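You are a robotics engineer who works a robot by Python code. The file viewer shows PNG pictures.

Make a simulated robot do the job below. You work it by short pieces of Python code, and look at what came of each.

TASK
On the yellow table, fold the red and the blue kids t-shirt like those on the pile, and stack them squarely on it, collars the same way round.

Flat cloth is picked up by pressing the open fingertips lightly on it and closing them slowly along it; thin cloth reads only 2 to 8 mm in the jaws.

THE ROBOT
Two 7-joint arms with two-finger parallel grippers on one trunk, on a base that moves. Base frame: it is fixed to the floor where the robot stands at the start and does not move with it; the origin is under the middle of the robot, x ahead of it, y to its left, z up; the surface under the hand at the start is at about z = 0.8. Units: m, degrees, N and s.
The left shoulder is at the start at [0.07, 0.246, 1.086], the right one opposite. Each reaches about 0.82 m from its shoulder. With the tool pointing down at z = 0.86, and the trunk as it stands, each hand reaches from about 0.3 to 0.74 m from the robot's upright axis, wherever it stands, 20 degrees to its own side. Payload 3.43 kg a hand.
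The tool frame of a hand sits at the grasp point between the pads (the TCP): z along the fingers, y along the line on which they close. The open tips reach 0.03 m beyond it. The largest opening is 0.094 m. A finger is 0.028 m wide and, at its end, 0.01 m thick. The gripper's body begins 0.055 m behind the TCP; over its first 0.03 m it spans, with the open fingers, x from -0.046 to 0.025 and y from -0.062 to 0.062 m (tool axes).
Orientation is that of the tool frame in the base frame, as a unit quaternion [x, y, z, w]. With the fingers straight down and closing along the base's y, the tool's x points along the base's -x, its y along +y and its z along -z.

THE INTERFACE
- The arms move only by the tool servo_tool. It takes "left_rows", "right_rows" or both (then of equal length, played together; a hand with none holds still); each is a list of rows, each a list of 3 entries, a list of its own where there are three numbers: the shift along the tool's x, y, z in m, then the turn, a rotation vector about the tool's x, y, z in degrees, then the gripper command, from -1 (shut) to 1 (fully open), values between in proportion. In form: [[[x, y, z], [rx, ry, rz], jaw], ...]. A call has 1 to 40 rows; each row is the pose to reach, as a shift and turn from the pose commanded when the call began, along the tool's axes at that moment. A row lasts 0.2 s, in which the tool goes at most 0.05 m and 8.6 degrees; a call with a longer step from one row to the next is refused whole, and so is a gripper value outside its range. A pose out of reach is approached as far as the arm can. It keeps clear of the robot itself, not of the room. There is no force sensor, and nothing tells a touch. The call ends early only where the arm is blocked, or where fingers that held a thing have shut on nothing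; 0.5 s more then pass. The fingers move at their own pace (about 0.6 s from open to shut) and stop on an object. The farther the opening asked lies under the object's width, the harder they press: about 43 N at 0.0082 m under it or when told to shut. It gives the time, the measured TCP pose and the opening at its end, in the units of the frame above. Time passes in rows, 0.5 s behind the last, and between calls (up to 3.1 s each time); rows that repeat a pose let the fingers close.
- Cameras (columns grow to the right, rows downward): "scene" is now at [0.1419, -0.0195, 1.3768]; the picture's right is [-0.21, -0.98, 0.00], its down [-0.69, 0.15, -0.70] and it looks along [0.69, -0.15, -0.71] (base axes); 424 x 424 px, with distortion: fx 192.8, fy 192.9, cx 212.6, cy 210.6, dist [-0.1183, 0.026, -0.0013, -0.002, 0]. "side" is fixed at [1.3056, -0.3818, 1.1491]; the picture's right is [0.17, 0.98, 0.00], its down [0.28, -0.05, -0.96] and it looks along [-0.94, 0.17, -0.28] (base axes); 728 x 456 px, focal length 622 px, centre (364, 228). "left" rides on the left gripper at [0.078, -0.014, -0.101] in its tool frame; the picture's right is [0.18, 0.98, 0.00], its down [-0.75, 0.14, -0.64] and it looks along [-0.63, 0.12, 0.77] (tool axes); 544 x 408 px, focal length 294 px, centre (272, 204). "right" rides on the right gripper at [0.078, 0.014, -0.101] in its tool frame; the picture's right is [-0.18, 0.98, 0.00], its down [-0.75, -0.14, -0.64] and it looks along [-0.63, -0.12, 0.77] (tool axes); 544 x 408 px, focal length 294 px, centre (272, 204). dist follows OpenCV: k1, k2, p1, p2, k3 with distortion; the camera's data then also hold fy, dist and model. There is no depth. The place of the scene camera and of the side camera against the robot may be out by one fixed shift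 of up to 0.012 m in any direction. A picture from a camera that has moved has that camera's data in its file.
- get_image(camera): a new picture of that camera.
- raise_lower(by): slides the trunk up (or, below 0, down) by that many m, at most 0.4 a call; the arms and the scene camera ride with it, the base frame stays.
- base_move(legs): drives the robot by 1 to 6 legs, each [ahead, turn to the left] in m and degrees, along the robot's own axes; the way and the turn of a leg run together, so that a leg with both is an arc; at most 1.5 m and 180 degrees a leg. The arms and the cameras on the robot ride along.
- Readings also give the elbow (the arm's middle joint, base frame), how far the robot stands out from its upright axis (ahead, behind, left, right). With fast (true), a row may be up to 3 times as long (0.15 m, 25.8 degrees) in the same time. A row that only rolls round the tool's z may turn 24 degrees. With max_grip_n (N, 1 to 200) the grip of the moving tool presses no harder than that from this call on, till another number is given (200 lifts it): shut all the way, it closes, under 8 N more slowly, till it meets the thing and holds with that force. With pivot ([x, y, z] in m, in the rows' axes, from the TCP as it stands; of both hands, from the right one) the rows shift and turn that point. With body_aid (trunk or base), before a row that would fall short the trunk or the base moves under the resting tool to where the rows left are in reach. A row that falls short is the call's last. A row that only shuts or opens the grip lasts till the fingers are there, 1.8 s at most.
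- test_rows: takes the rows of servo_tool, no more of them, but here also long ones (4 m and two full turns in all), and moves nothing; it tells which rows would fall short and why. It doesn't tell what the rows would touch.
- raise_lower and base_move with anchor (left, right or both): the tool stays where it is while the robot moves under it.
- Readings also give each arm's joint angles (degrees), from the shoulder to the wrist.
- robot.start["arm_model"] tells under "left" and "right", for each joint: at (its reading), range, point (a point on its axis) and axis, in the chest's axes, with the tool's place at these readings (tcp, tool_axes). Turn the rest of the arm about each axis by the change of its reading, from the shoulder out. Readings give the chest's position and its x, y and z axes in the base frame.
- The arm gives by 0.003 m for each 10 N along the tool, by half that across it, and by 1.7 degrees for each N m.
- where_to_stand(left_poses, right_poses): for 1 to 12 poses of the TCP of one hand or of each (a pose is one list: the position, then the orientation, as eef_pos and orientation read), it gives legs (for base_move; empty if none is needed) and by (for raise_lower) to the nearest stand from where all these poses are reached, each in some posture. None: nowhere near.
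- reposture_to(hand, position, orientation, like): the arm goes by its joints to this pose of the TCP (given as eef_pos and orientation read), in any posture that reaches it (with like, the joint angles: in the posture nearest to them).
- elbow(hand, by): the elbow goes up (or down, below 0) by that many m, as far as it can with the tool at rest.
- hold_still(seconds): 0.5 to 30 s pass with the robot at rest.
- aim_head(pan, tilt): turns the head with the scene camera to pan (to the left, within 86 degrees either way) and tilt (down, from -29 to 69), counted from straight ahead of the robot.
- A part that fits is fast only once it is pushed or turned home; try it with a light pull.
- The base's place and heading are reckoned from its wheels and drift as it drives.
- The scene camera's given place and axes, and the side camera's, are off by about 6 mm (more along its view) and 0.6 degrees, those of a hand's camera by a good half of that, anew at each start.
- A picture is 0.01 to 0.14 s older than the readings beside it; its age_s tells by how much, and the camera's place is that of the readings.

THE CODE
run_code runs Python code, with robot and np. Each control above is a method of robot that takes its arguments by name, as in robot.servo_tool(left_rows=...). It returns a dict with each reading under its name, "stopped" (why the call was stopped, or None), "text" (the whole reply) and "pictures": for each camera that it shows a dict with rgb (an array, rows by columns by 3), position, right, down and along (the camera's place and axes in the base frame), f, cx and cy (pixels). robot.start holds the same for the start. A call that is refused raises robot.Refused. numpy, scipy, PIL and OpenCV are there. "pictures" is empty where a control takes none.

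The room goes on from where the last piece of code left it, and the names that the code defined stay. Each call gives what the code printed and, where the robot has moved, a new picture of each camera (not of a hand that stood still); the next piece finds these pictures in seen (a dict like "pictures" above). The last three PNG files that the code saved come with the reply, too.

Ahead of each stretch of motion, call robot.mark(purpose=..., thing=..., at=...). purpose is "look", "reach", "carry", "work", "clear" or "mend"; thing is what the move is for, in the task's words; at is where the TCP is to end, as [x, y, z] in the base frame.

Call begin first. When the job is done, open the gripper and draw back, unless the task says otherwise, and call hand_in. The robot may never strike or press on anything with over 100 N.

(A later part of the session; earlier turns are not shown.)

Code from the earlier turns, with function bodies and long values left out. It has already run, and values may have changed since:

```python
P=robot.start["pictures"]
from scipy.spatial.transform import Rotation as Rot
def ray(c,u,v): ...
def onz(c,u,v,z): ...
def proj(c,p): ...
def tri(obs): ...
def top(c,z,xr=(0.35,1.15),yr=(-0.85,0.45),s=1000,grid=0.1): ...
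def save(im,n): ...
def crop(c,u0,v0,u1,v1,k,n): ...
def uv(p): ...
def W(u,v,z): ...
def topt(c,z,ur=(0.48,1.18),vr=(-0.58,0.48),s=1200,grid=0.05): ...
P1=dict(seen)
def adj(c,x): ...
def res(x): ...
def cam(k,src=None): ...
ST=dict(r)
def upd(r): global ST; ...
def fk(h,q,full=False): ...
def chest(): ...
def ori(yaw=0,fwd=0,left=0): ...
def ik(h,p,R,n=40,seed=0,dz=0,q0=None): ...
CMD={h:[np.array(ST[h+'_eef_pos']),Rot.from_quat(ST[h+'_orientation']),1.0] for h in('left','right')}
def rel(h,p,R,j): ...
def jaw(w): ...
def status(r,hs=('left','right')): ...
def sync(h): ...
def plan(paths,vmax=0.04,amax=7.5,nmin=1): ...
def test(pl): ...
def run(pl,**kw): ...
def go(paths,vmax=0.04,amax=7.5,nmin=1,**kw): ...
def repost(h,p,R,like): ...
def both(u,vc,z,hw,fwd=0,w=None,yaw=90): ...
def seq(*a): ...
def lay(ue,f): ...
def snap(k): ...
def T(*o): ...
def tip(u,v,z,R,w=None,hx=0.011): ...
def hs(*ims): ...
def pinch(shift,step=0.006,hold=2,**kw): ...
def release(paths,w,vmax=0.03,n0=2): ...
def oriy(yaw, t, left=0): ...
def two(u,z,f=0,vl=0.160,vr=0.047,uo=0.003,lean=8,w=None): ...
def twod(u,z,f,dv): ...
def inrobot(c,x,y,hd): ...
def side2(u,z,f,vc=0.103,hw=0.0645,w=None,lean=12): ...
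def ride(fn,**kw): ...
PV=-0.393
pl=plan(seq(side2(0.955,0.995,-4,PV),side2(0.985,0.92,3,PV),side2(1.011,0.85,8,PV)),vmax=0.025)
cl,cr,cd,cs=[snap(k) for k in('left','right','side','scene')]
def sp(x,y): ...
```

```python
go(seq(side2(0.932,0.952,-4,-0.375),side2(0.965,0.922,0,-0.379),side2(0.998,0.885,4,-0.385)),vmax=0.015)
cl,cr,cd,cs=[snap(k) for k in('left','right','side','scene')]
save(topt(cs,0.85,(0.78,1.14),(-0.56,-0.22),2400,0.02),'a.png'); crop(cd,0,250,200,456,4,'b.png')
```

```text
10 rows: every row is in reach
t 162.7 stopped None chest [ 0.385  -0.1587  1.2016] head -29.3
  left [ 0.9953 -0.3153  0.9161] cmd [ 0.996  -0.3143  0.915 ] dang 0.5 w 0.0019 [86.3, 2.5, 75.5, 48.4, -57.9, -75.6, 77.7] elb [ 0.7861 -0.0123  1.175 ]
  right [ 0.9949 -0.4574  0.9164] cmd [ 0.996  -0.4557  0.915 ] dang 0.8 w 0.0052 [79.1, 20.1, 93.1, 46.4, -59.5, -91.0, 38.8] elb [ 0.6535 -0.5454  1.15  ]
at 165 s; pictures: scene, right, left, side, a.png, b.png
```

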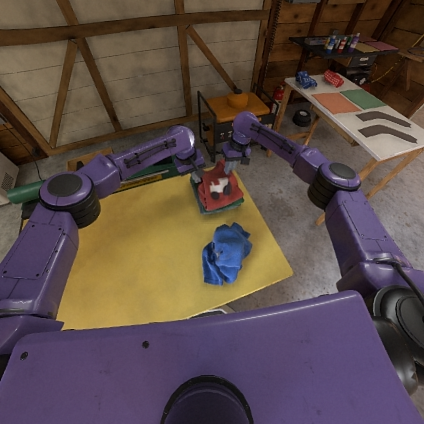

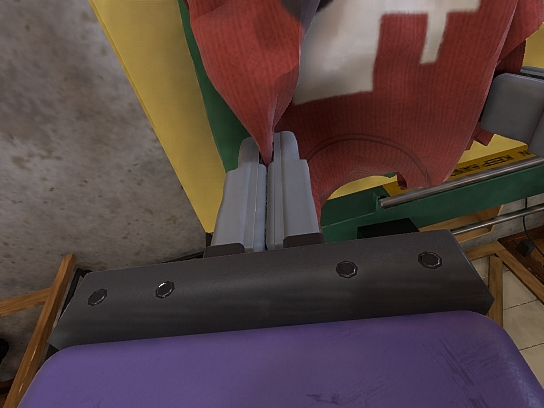

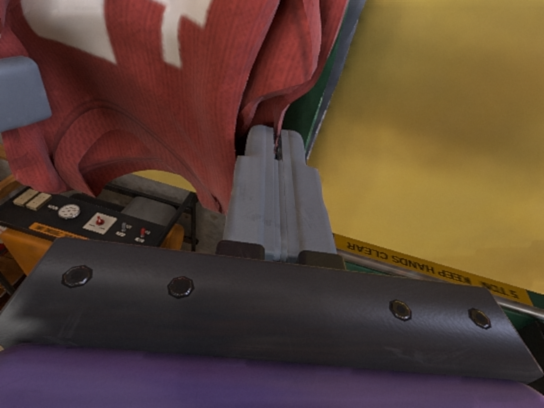

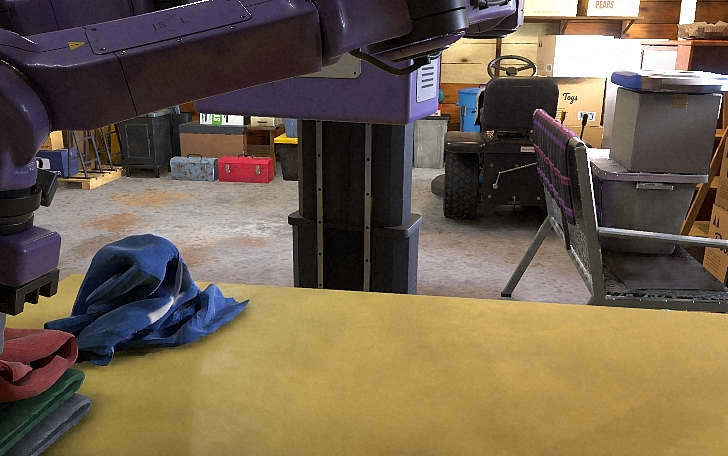

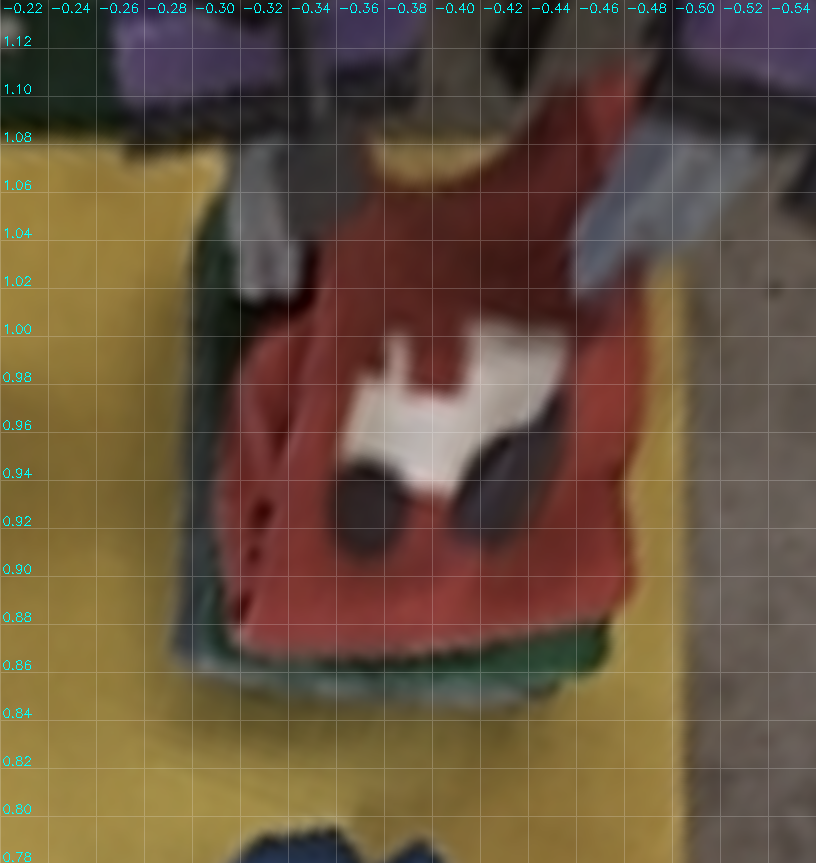

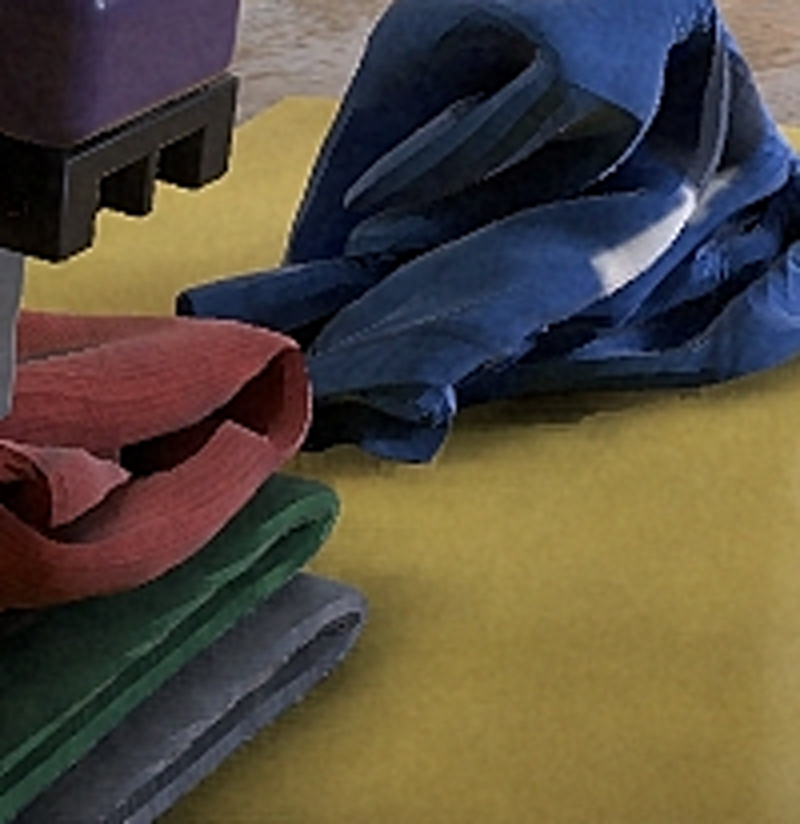

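```python
go(seq(side2(1.012,0.862,7,-0.389),side2(1.014,0.846,8,-0.390)),vmax=0.01)
robot.mark(purpose="clear",thing="folded red kids t-shirt",at=list(W(0.9,-0.39,0.99)))
release(seq(side2(1.013,0.875,8,-0.39,0.074),side2(0.97,0.93,8,-0.39,0.10,0.04),side2(0.88,0.97,5,-0.37,0.13,0.06,lean=6)),0.026,vmax=0.025)
cl,cr,cd,cs=[snap(k) for k in('left','right','side','scene')]
save(hs(*[topt(c,0.86,(0.78,1.14),(-0.53,-0.26),1750,0.02) for c in (cs,cl,cr)]),'a.png'); crop(cd,0,250,200,456,4,'b.png')
```

```text
5 rows: every row is in reach
t 172.5 stopped None chest [ 0.3838 -0.1581  1.2   ] head -29.3
  left [ 1.0089 -0.3206  0.8783] cmd [ 1.0099 -0.3193  0.8766] dang 0.2 w 0.0019 [81.9, -1.9, 74.4, 40.5, -63.7, -69.9, 73.5] elb [ 0.7767 -0.0329  1.151 ]
  right [ 1.0087 -0.4625  0.8831] cmd [ 1.0099 -0.4607  0.8766] dang 0.6 w 0.0052 [76.4, 17.8, 92.3, 40.9, -63.1, -82.0, 31.1] elb [ 0.6564 -0.5341  1.134 ]
11 rows: every row is in reach
t 177.2 stopped None chest [ 0.385  -0.1588  1.2002] head -29.3
  left [ 0.8761 -0.2378  1.0023] cmd [ 0.8774 -0.2369  1.0007] dang 0.5 w 0.0599 [106.1, 25.0, 70.5, 98.7, -57.9, -81.4, 106.6] elb [0.7881 0.1021 1.267 ]
  right [ 0.8761 -0.5034  1.003 ] cmd [ 0.8774 -0.5031  1.0007] dang 0.2 w 0.0599 [88.6, 51.0, 90.4, 93.0, -57.8, -99.0, 59.4] elb [ 0.5547 -0.6609  1.196 ]
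at 177 s; pictures: scene, right, left, side, a.png, b.png
```

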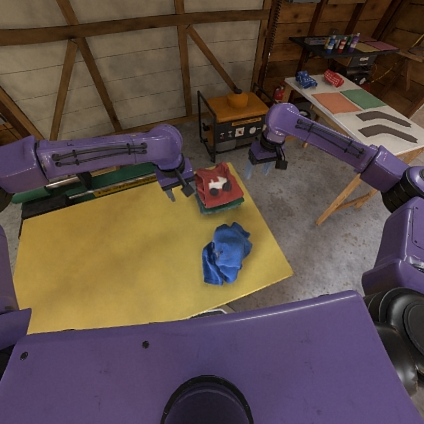

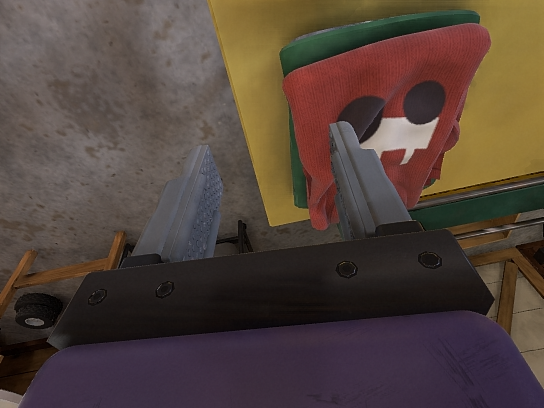

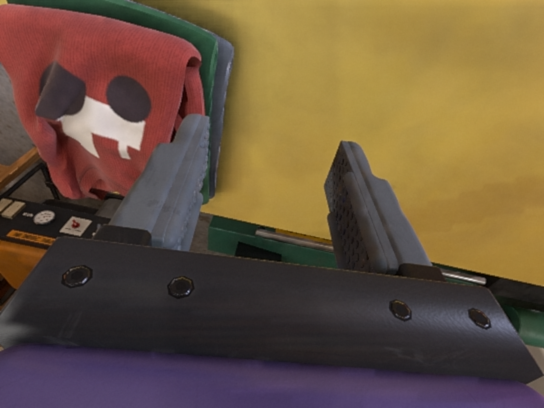

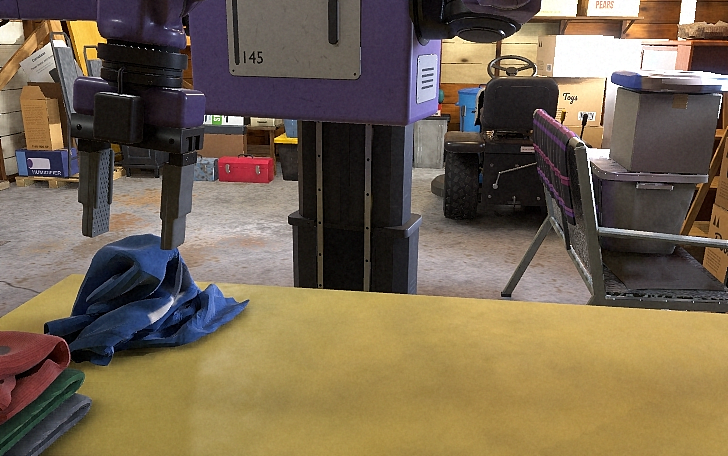

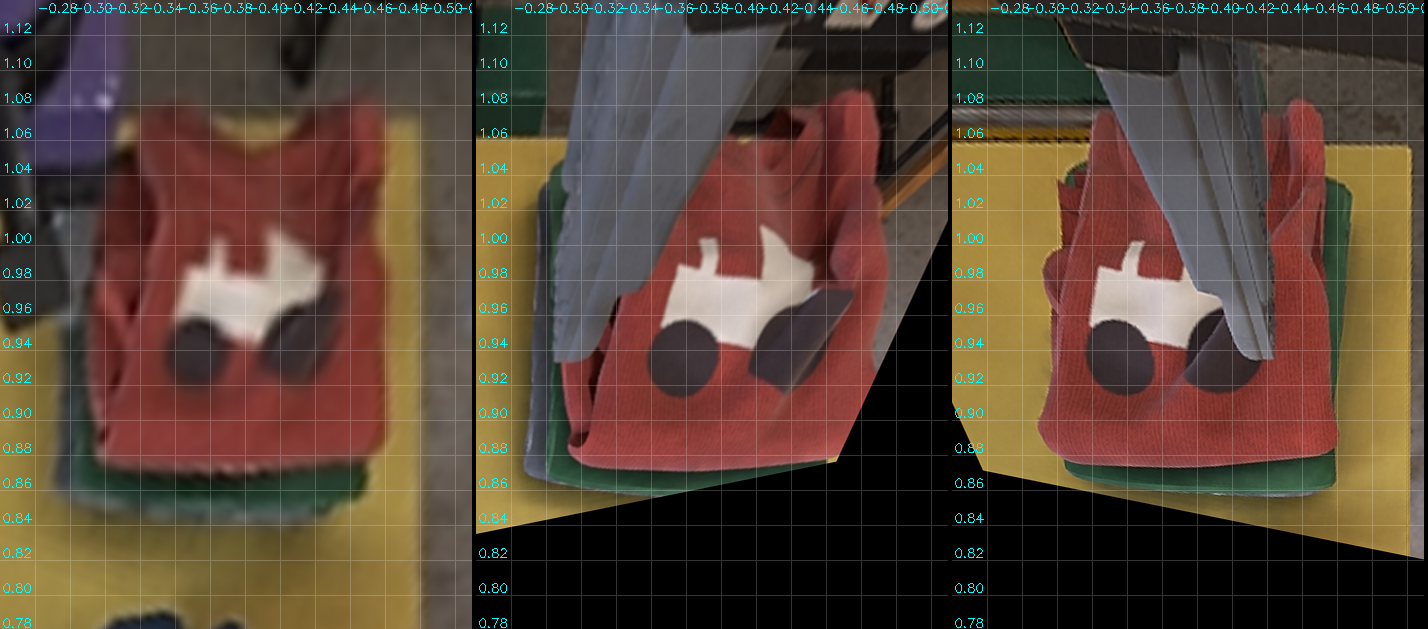

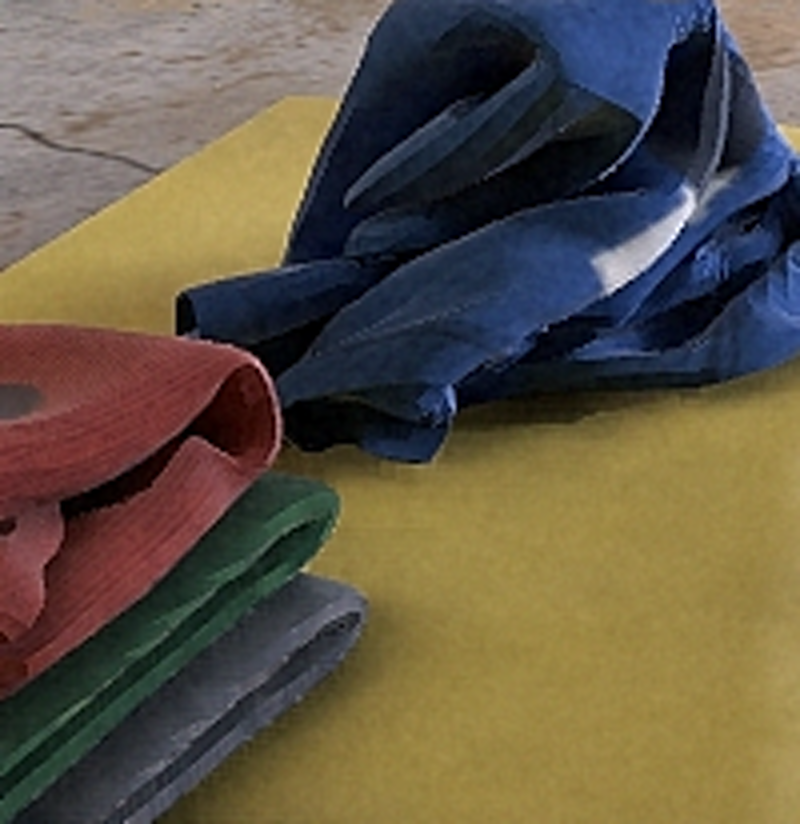

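```python
a=crop(cl,0,0,260,230,4,'a.png'); b=crop(cr,260,0,520,240,4,'b.png'); crop(cs,185,150,255,220,12,'c.png')
```

```text
at 177 s; pictures: a.png, b.png, c.png
```

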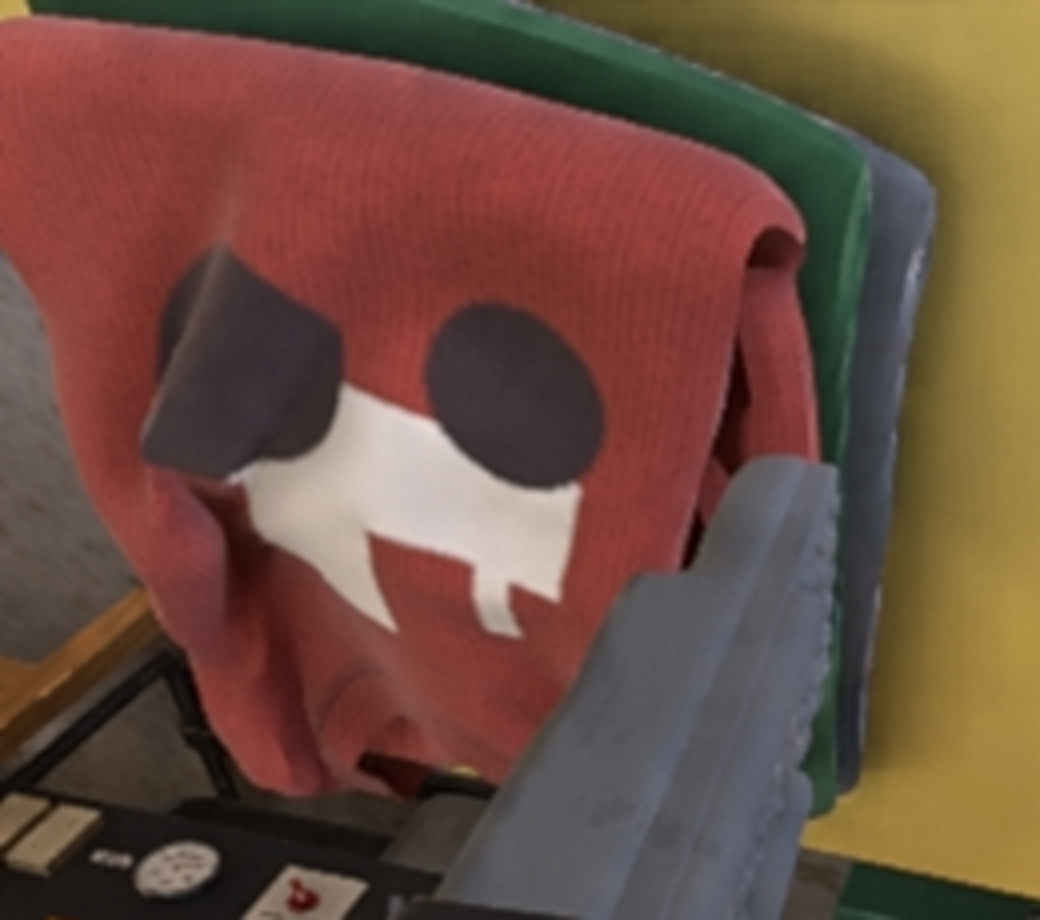

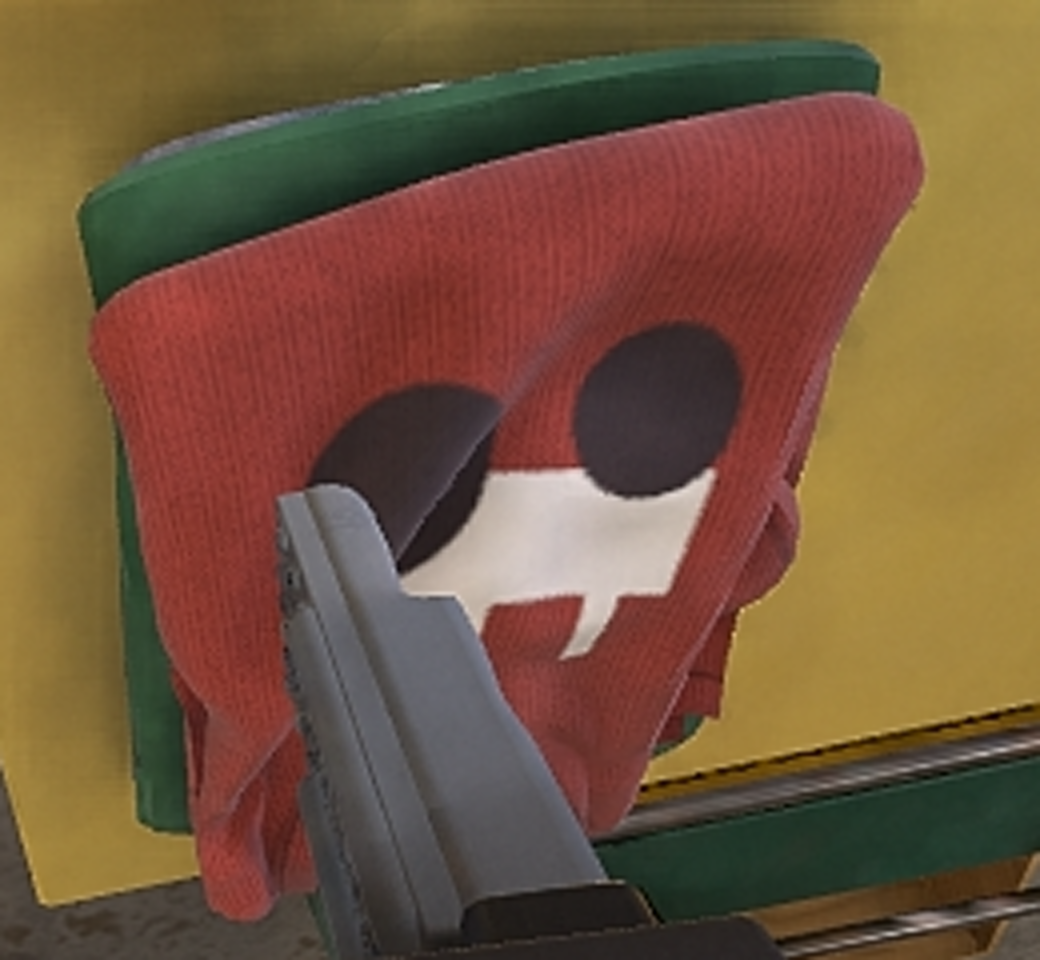

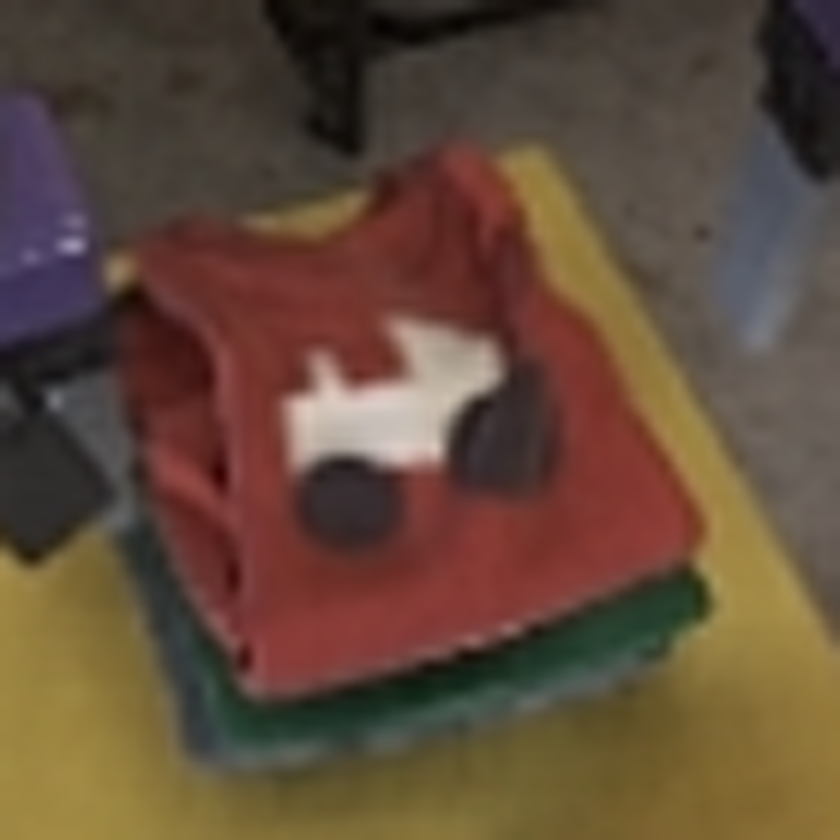

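```python
lp=lambda x,y:(cl,x/4-.5,y/4-.5); rp=lambda x,y:(cr,260+x/4-.5,y/4-.5); s_=lambda x,y:(cs,185+x/12-.5,150+y/12-.5)
print('small wheel',T(lp(515,395),rp(657,410)))
print('bonnet',T(lp(558,602),rp(668,594)))
print('chimney',T(lp(520,637),rp(588,657)))
print('wheel/body',T(lp(344,383),rp(487,473)))
print('ridge start',T(lp(220,247),rp(470,390)))
print('ridge top',T(lp(143,450),s_(540,372)))
print('cab',T(lp(398,633),s_(385,322)))
print('R shoulder',T(lp(280,793),rp(245,915)))
```

```text
small wheel (array([ 0.923 , -0.3671,  0.8786]), [0.0002, 0.0002])
bonnet (array([ 0.9668, -0.3605,  0.8865]), [0.0005, 0.0005])
chimney (array([ 0.9844, -0.3744,  0.8817]), [0.0001, 0.0001])
wheel/body (array([ 0.9283, -0.4031,  0.8799]), [0.0001, 0.0001])
ridge start (array([ 0.9011, -0.4128,  0.8905]), [0.0015, 0.0015])
ridge top (array([ 0.9444, -0.4407,  0.8941]), [0.001, 0.001])
cab (array([ 0.9898, -0.4041,  0.8835]), [0.0003, 0.0003])
R shoulder (array([ 1.0684, -0.4621,  0.873 ]), [0.0026, 0.0026])
at 177 s; pictures: none, as the robot has not moved
```

```python
robot.mark(purpose="work",thing="folded red kids t-shirt, smoothing",at=list(W(0.89,-0.393,0.879)))
R_=ori(0,4)
go({'right':[tip(0.965,-0.42,0.925,R_,0.05),tip(0.985,-0.408,0.89,R_,0.05),tip(0.985,-0.408,0.856,R_,0.05)],'left':[tip(0.84,-0.14,0.99,ori(0,5)),tip(0.82,-0.08,1.0,ori(0,5)),tip(0.80,-0.03,1.01,ori(0,5))]},vmax=[0.04,0.03,0.025])
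go({'right':[tip(0.985,-0.402,0.853,R_,0.094),tip(0.985,-0.402,0.848,R_,0.094),tip(0.98,-0.40,0.895,R_),tip(0.93,-0.395,0.905,ori(0,0)),tip(0.892,-0.393,0.89,ori(0,0)),tip(0.892,-0.393,0.846,ori(0,0)),tip(0.89,-0.393,0.90,ori(0,0)),tip(0.80,-0.39,0.99,ori(0,0))]},vmax=[0.0015,0.005,0.03,0.03,0.03,0.012,0.03,0.04])
cl,cr,cd,cs=[snap(k) for k in('left','right','side','scene')]
crop(cd,0,250,200,456,4,'b.png')
```

```text
8 rows: every row is in reach
t 180.8 stopped None chest [ 0.3849 -0.1585  1.2002] head -29.3
  left [ 0.7964 -0.0302  1.0412] cmd [ 0.7974 -0.03    1.0408] dang 0.3 w 0.0599 [124.0, 66.9, 61.3, 136.1, -53.6, -98.5, 108.7] elb [0.6824 0.2896 1.266 ]
  right [ 0.9813 -0.4083  0.8895] cmd [ 0.9829 -0.408   0.8867] dang 0.7 w 0.0477 [80.1, 16.1, 85.1, 54.6, -69.3, -89.4, 53.9] elb [ 0.6626 -0.527   1.149 ]
20 rows: every row is in reach
t 185.6 stopped None chest [ 0.3861 -0.1587  1.1996] head -29.3
  left [ 0.7971 -0.0304  1.041 ] cmd [ 0.7974 -0.03    1.0408] dang 0.3 w 0.0599 [124.2, 66.9, 61.3, 136.2, -53.4, -98.6, 108.8] elb [0.6824 0.2896 1.265 ]
  right [ 0.8003 -0.389   1.022 ] cmd [ 0.8  -0.39  1.02] dang 0.6 w 0.094 [97.0, 44.5, 84.4, 111.6, -51.9, -106.6, 88.4] elb [ 0.5799 -0.6407  1.224 ]
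at 186 s; pictures: scene, right, left, side, b.png
```

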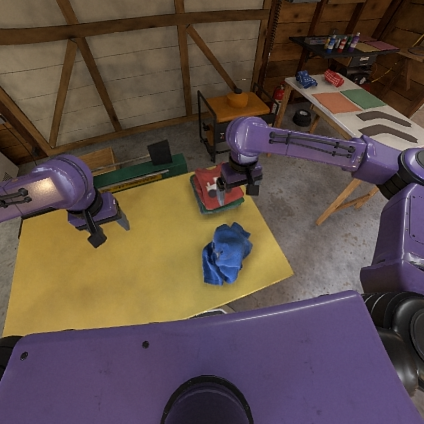

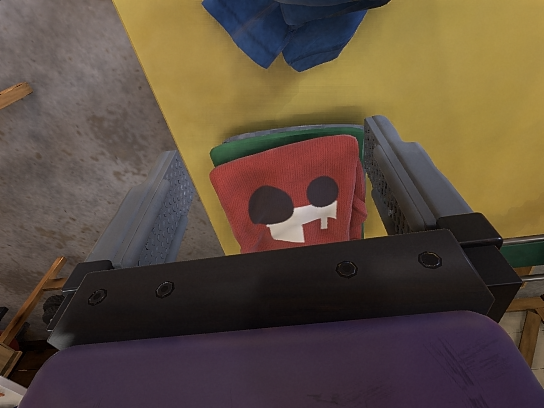

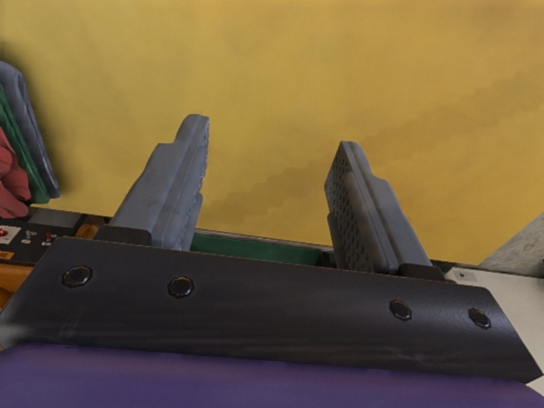

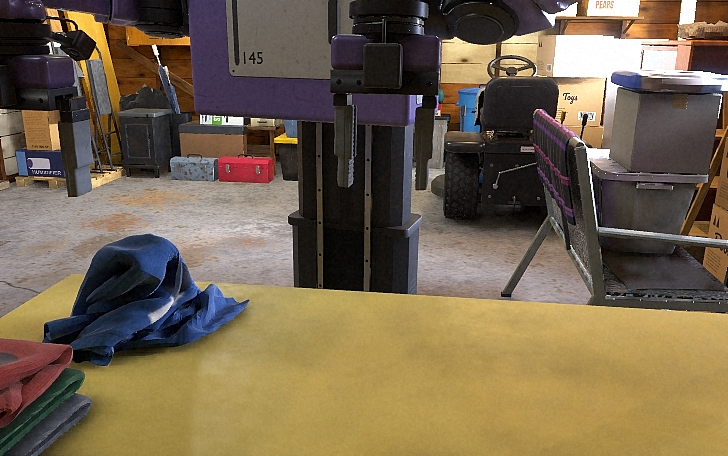

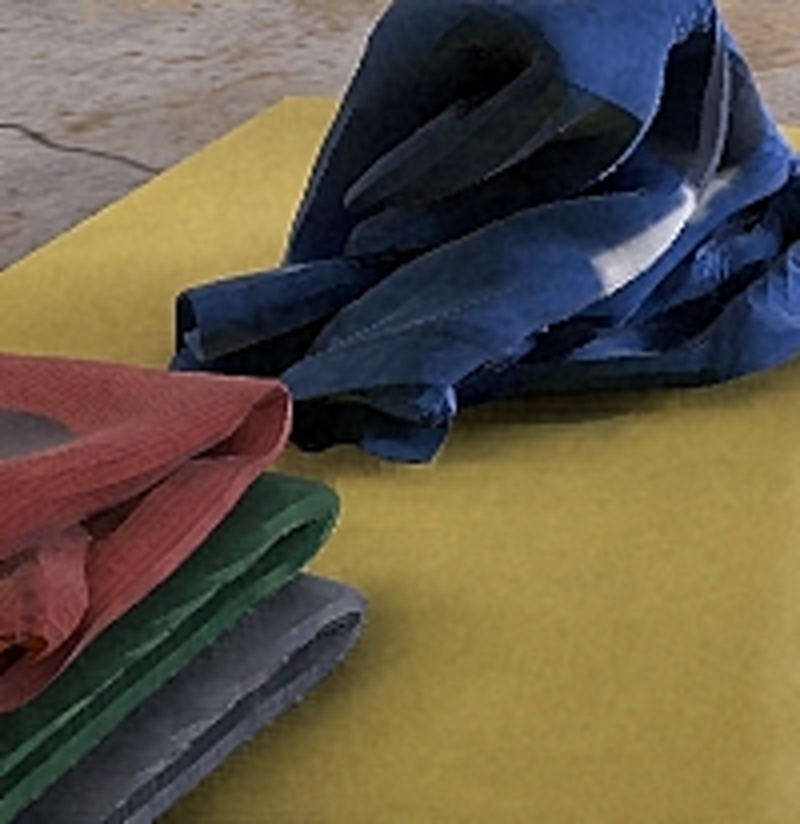

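```python
def enh(im,g=0.65): return (255*(im/255.)**g).astype(np.uint8)
a=enh(crop(cam('right',P),90,90,260,220,5,'a.png')); b=enh(crop(cam('right',P1),70,0,270,115,5,'a.png')); c=enh(crop(cr,190,0,400,80,5,'a.png'))
save(a,'a.png'); save(np.vstack([np.pad(b,((0,4),(0,50),(0,0))),c]),'b.png')
save(hs(enh(crop(cs,195,215,260,292,9,'c.png')),enh(crop(cam('scene',P1),295,185,365,262,9,'c.png'))),'c.png')
```

```text
at 186 s; pictures: a.png, b.png, c.png
```

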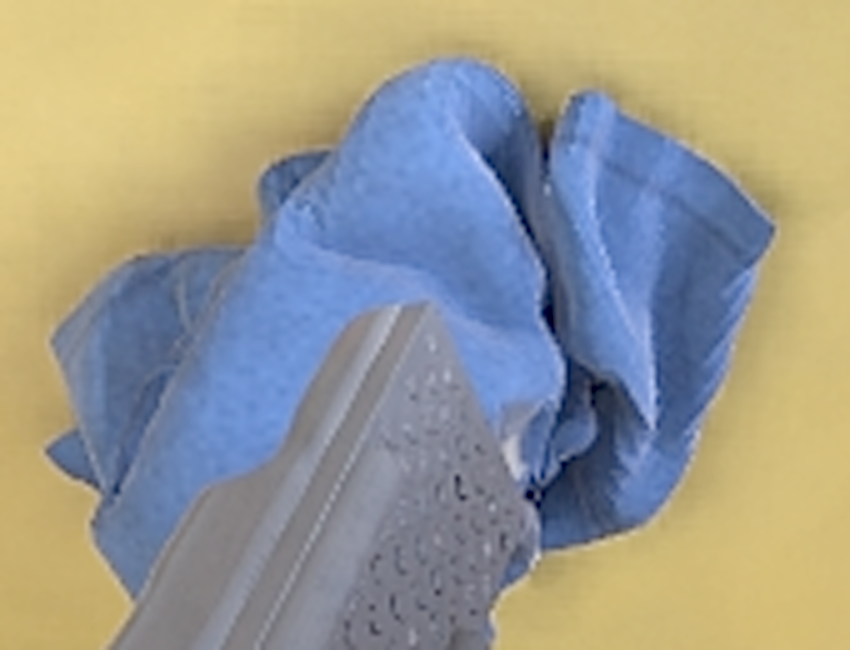

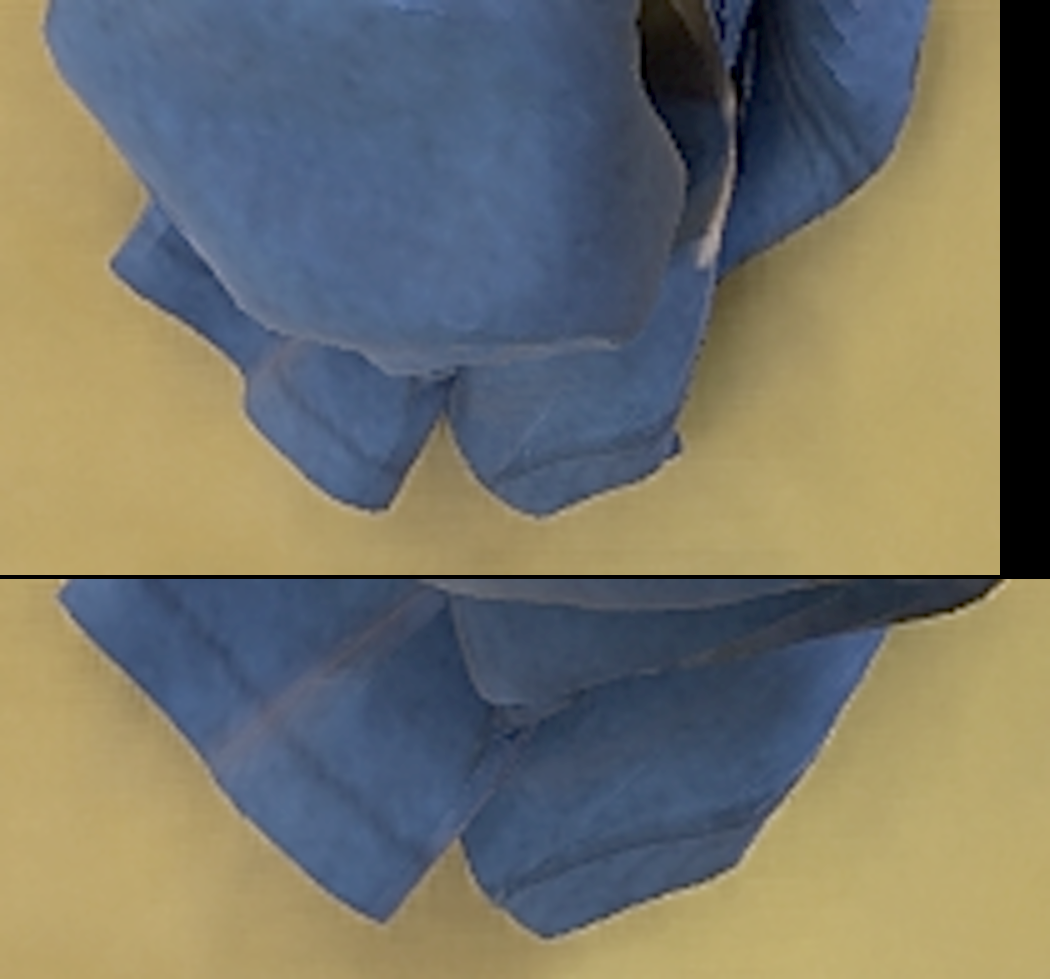

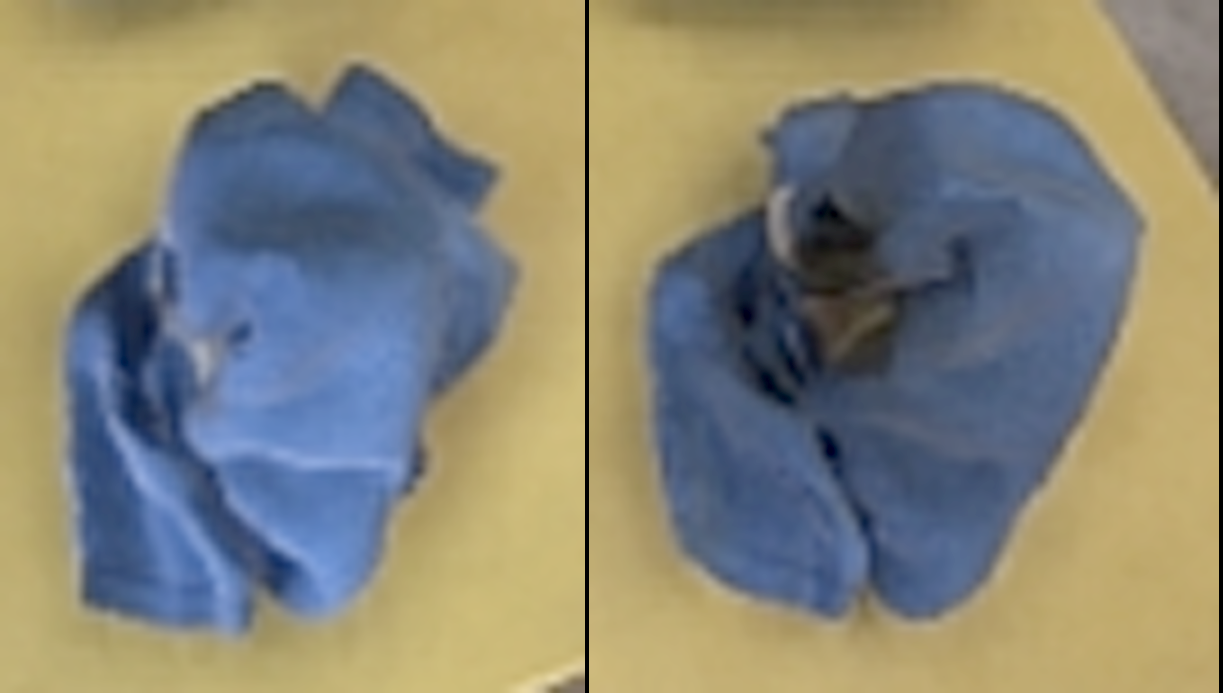

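```python
robot.mark(purpose="reach",thing="blue kids t-shirt, sleeves",at=list(W(0.78,-0.41,0.835)))
go({'right':[tip(0.80,-0.43,0.965,ori(65,0,5),0.06),tip(0.795,-0.435,0.925,ori(125,-3,8),0.05)],'left':[tip(0.73,-0.13,0.97,ori(-5,0),0.05),tip(0.665,-0.20,0.91,ori(-10,0,-3),0.045)]})
cl,cr,cd,cs=[snap(k) for k in('left','right','side','scene')]
save(hs(enh(topt(cl,0.81,(0.58,0.84),(-0.36,-0.14),2600,0.02)),enh(topt(cr,0.815,(0.62,0.88),(-0.52,-0.28),2600,0.02))),'a.png')
save(enh(crop(cr,100,0,544,260,3,'b.png')),'b.png')
```

```text
17 rows: every row is in reach
t 190.3 stopped None chest [ 0.3852 -0.1585  1.2   ] head -29.3
  left [ 0.6641 -0.1997  0.9416] cmd [ 0.665  -0.1984  0.9401] dang 0.5 w 0.0451 [106.5, 22.6, 64.9, 132.6, -71.5, -74.5, 131.0] elb [0.7891 0.092  1.267 ]
  right [ 0.7964 -0.4391  0.9587] cmd [ 0.7966 -0.4392  0.9562] dang 0.6 w 0.0511 [70.2, 52.7, 104.3, 108.5, -58.9, -108.9, -47.9] elb [ 0.5366 -0.6632  1.14  ]
at 190 s; pictures: scene, right, left, side, a.png, b.png
```

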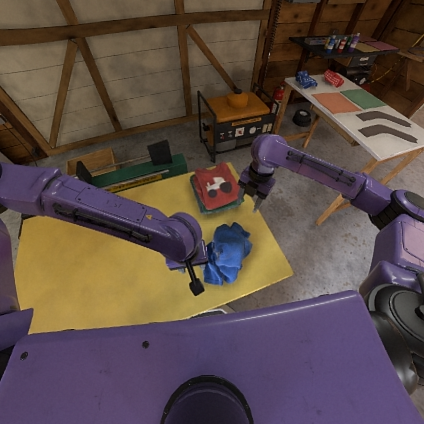

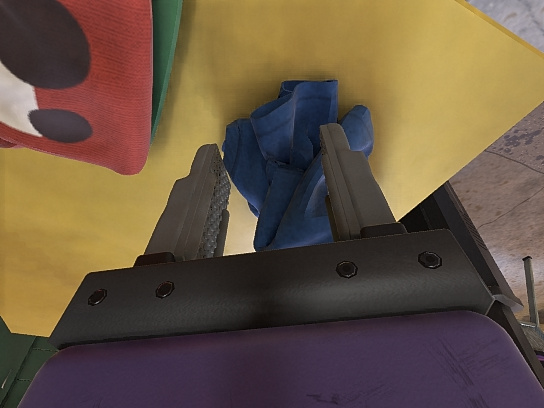

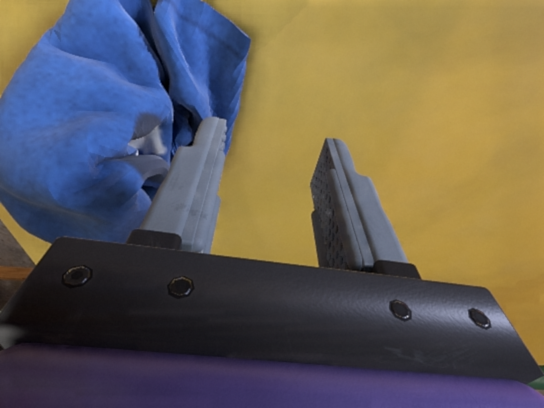

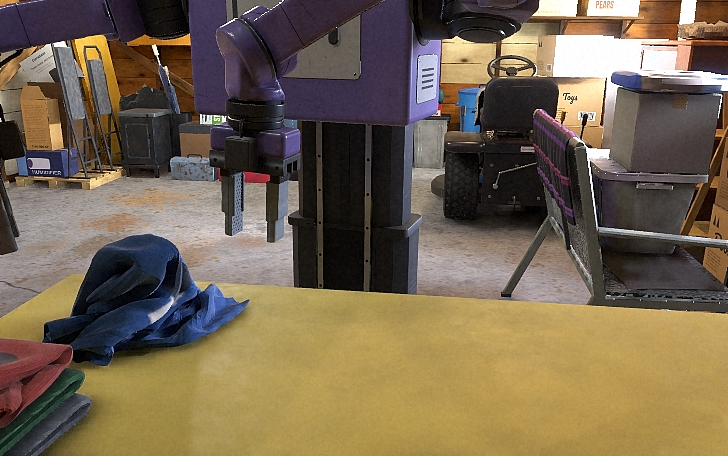

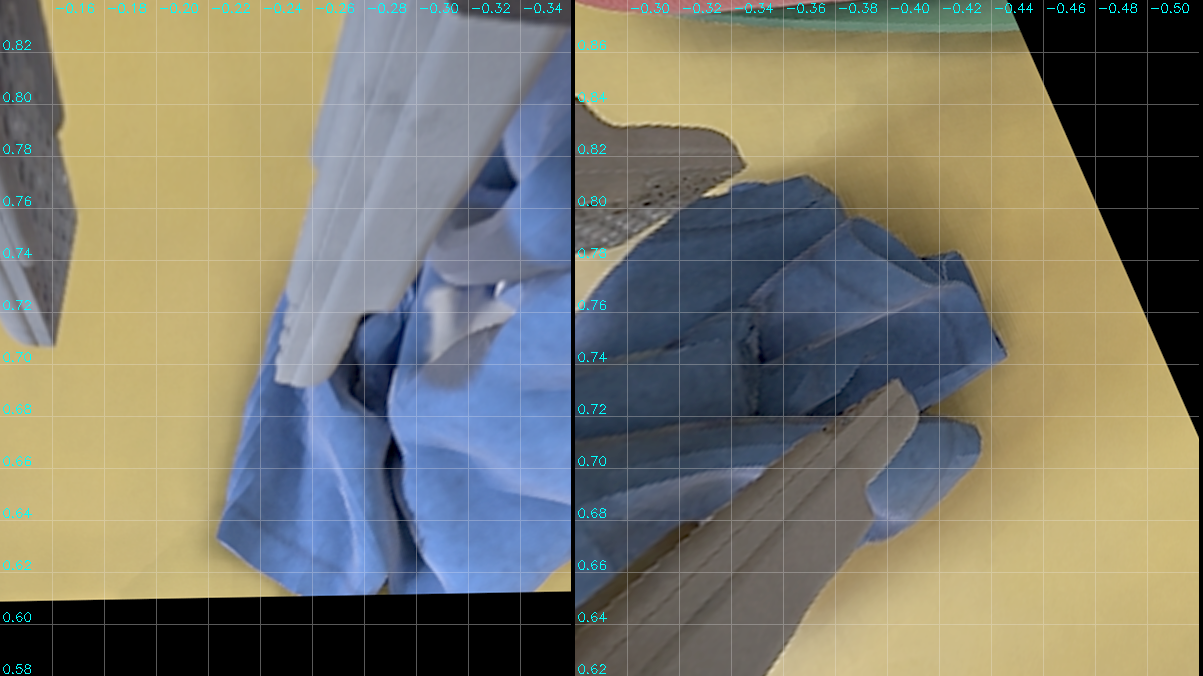

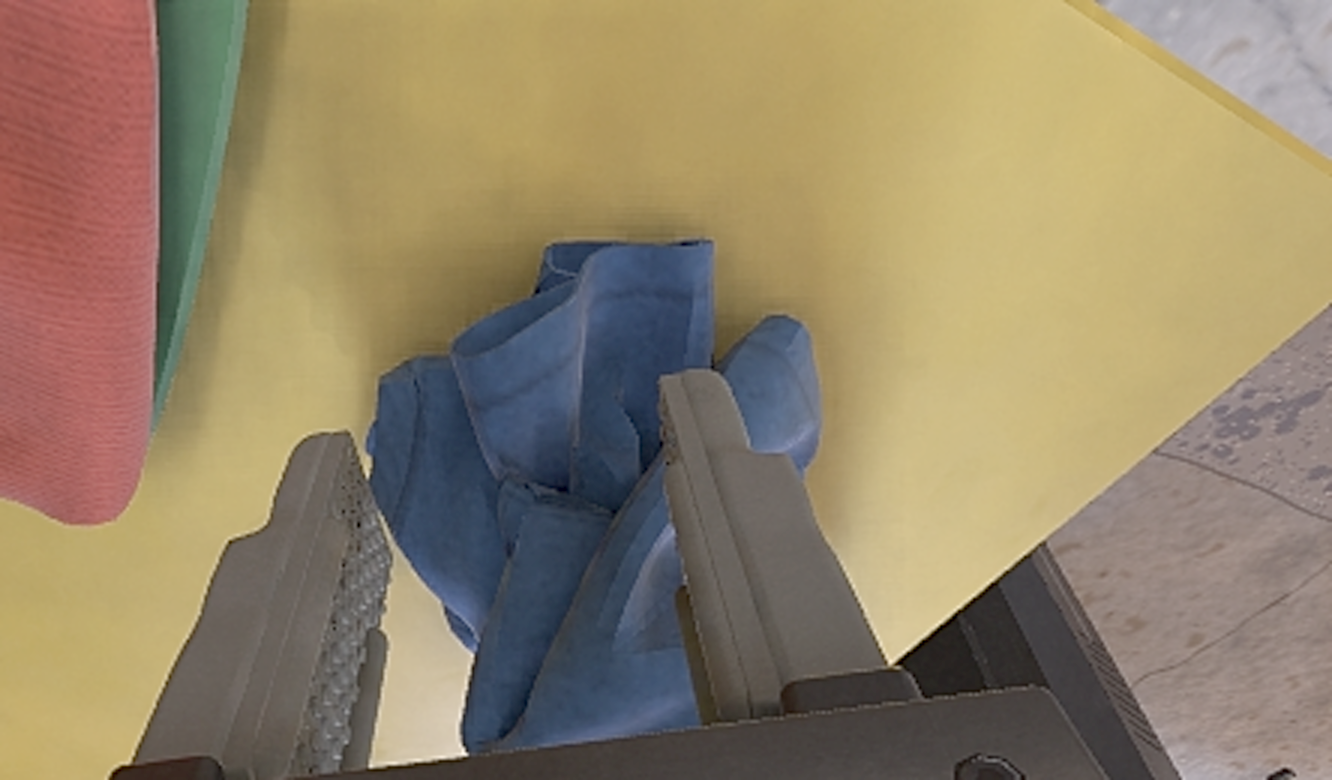

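```python
RB=oriy(117,14); RA=oriy(-17,0)
print(uv(RB.as_matrix()[:,2]))
go({'right':[tip(0.752,-0.437,0.86,RB,0.038),tip(0.748,-0.429,0.815,RB),tip(0.748,-0.429,0.801,RB)],'left':[tip(0.651,-0.234,0.86,RA,0.04),tip(0.65,-0.238,0.815,RA),tip(0.65,-0.238,0.801,RA)]},vmax=[0.03,0.025,0.007])
save(np.hstack([enh(snap(k)['rgb']) for k in('left','right')]),'a.png')
```

```text
[-0.1098  0.2156 -0.9703]
7 rows: every row is in reach
t 192.0 stopped None chest [ 0.3846 -0.1585  1.1951] head -29.3
  left [ 0.6486 -0.2399  0.8346] cmd [ 0.65  -0.238  0.831] dang 0.6 w 0.0411 [92.9, 7.0, 57.9, 117.3, -83.4, -70.9, 128.6] elb [0.7931 0.0129 1.194 ]
  right [ 0.7497 -0.4362  0.835 ] cmd [ 0.7513 -0.4355  0.8328] dang 0.5 w 0.0381 [57.1, 55.8, 99.2, 108.1, -72.6, -90.5, -52.4] elb [ 0.5064 -0.6671  1.097 ]
at 192 s; pictures: scene, right, left, side, a.png
```

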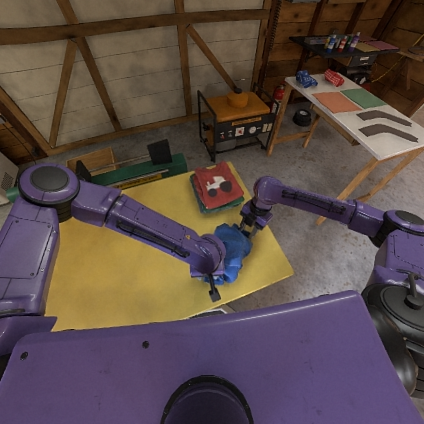

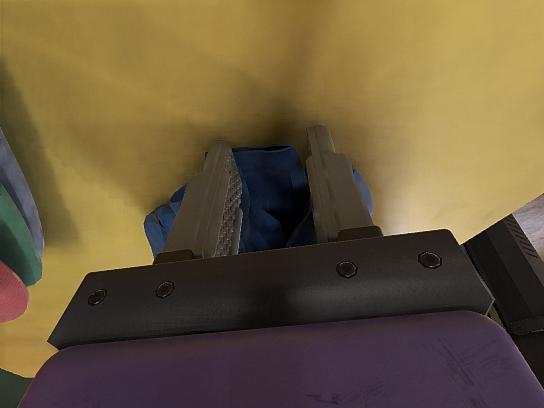

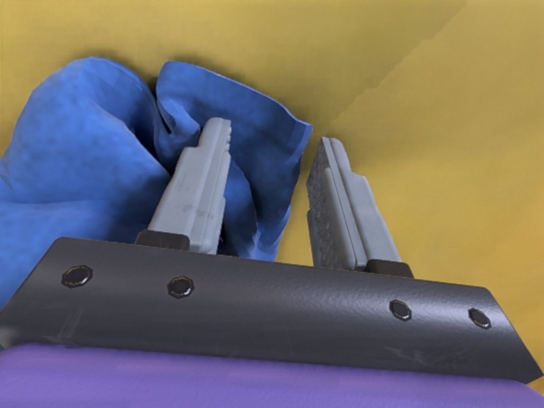

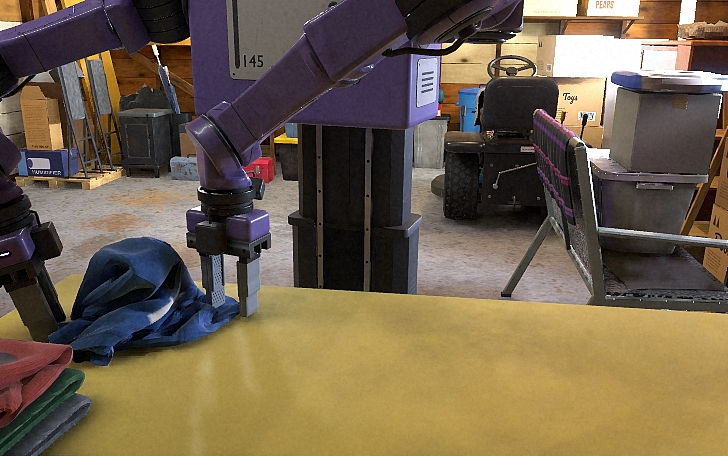

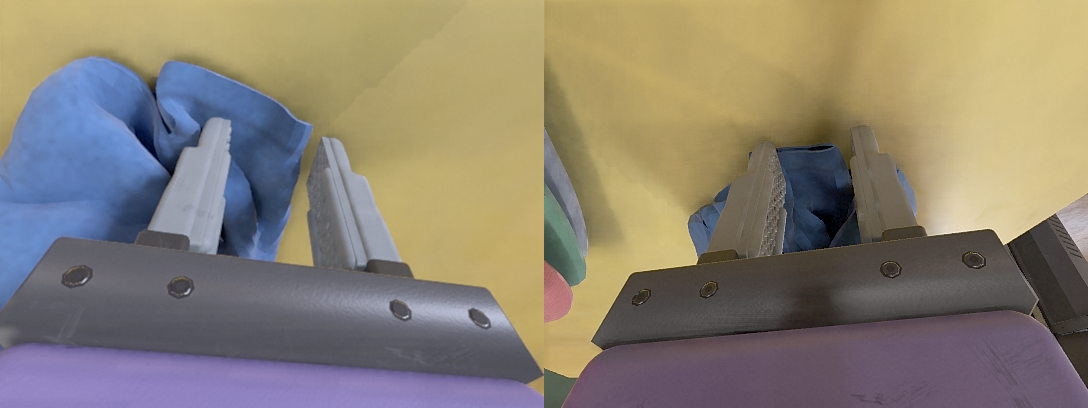

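```python
robot.mark(purpose="work",thing="blue kids t-shirt, spreading",at=list(W(0.70,-0.23,1.05)))
pinch({'left':(0,0,0),'right':(0,0,0)})
if min(ST['left_width'],ST['right_width'])>0.001:
    go({'right':[tip(0.745,-0.433,0.86,oriy(115,14)),tip(0.72,-0.43,0.95,oriy(105,14))],'left':[tip(0.655,-0.215,0.86,oriy(-25,3)),tip(0.70,-0.12,0.95,oriy(-60,10))]},vmax=0.02)
```

```text
t 199.4 stopped None chest [ 0.3847 -0.1588  1.1949] head -29.3
  left [ 0.6486 -0.2406  0.8345] cmd [ 0.65  -0.238  0.831] dang 0.8 w 0.0037 [93.0, 7.1, 57.8, 117.5, -84.0, -70.5, 128.6] elb [0.7932 0.0128 1.195 ]
  right [ 0.7496 -0.4365  0.8353] cmd [ 0.7513 -0.4355  0.8328] dang 0.4 w 0.0041 [57.1, 55.9, 99.2, 108.3, -72.7, -90.3, -52.5] elb [ 0.5055 -0.6674  1.098 ]
11 rows: left hand would fall short: row 10, 11 (row 10: joint 4 at its end (1 is at the shoulder); short by 0.021 m and 5.0 degrees; the last pose is in reach with the trunk moved by -0.15 m; with body_aid the robot looks for a place from which the rows are in reach)
Traceback (most recent call last):
  File "code65", line 5, in <module>
    go({'right':[tip(0.745,-0.433,0.86,oriy(115,14)),tip(0.72,-0.43,0.95,oriy(105,14))],'left':[tip(0.655,-0.215,0.86,oriy(-25,3)),tip(0.70,-0.12,0.95,oriy(-60,10))]},vmax=0.02)
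    ~~^^^^^^^^^^^^^^^^^^^^^^^^^^^^^^^^^^^^^^^^^^^^^^^^^^^^^^^^^^^^^^^^^^^^^^^^^^^^^^^^^^^^^^^^^^^^^^^^^^^^^^^^^^^^^^^^^^^^^^^^^^^^^^^^^^^^^^^^^^^^^^^^^^^^^^^^^^^^^^^^^^^^^^^^^^^
  File "code11", line 47, in go
    if not test(pl): raise RuntimeError('not reachable')
                     ^^^^^^^^^^^^^^^^^^^^^^^^^^^^^^^^^^^
RuntimeError: not reachable
at 199 s; pictures: scene, right, left, side
```

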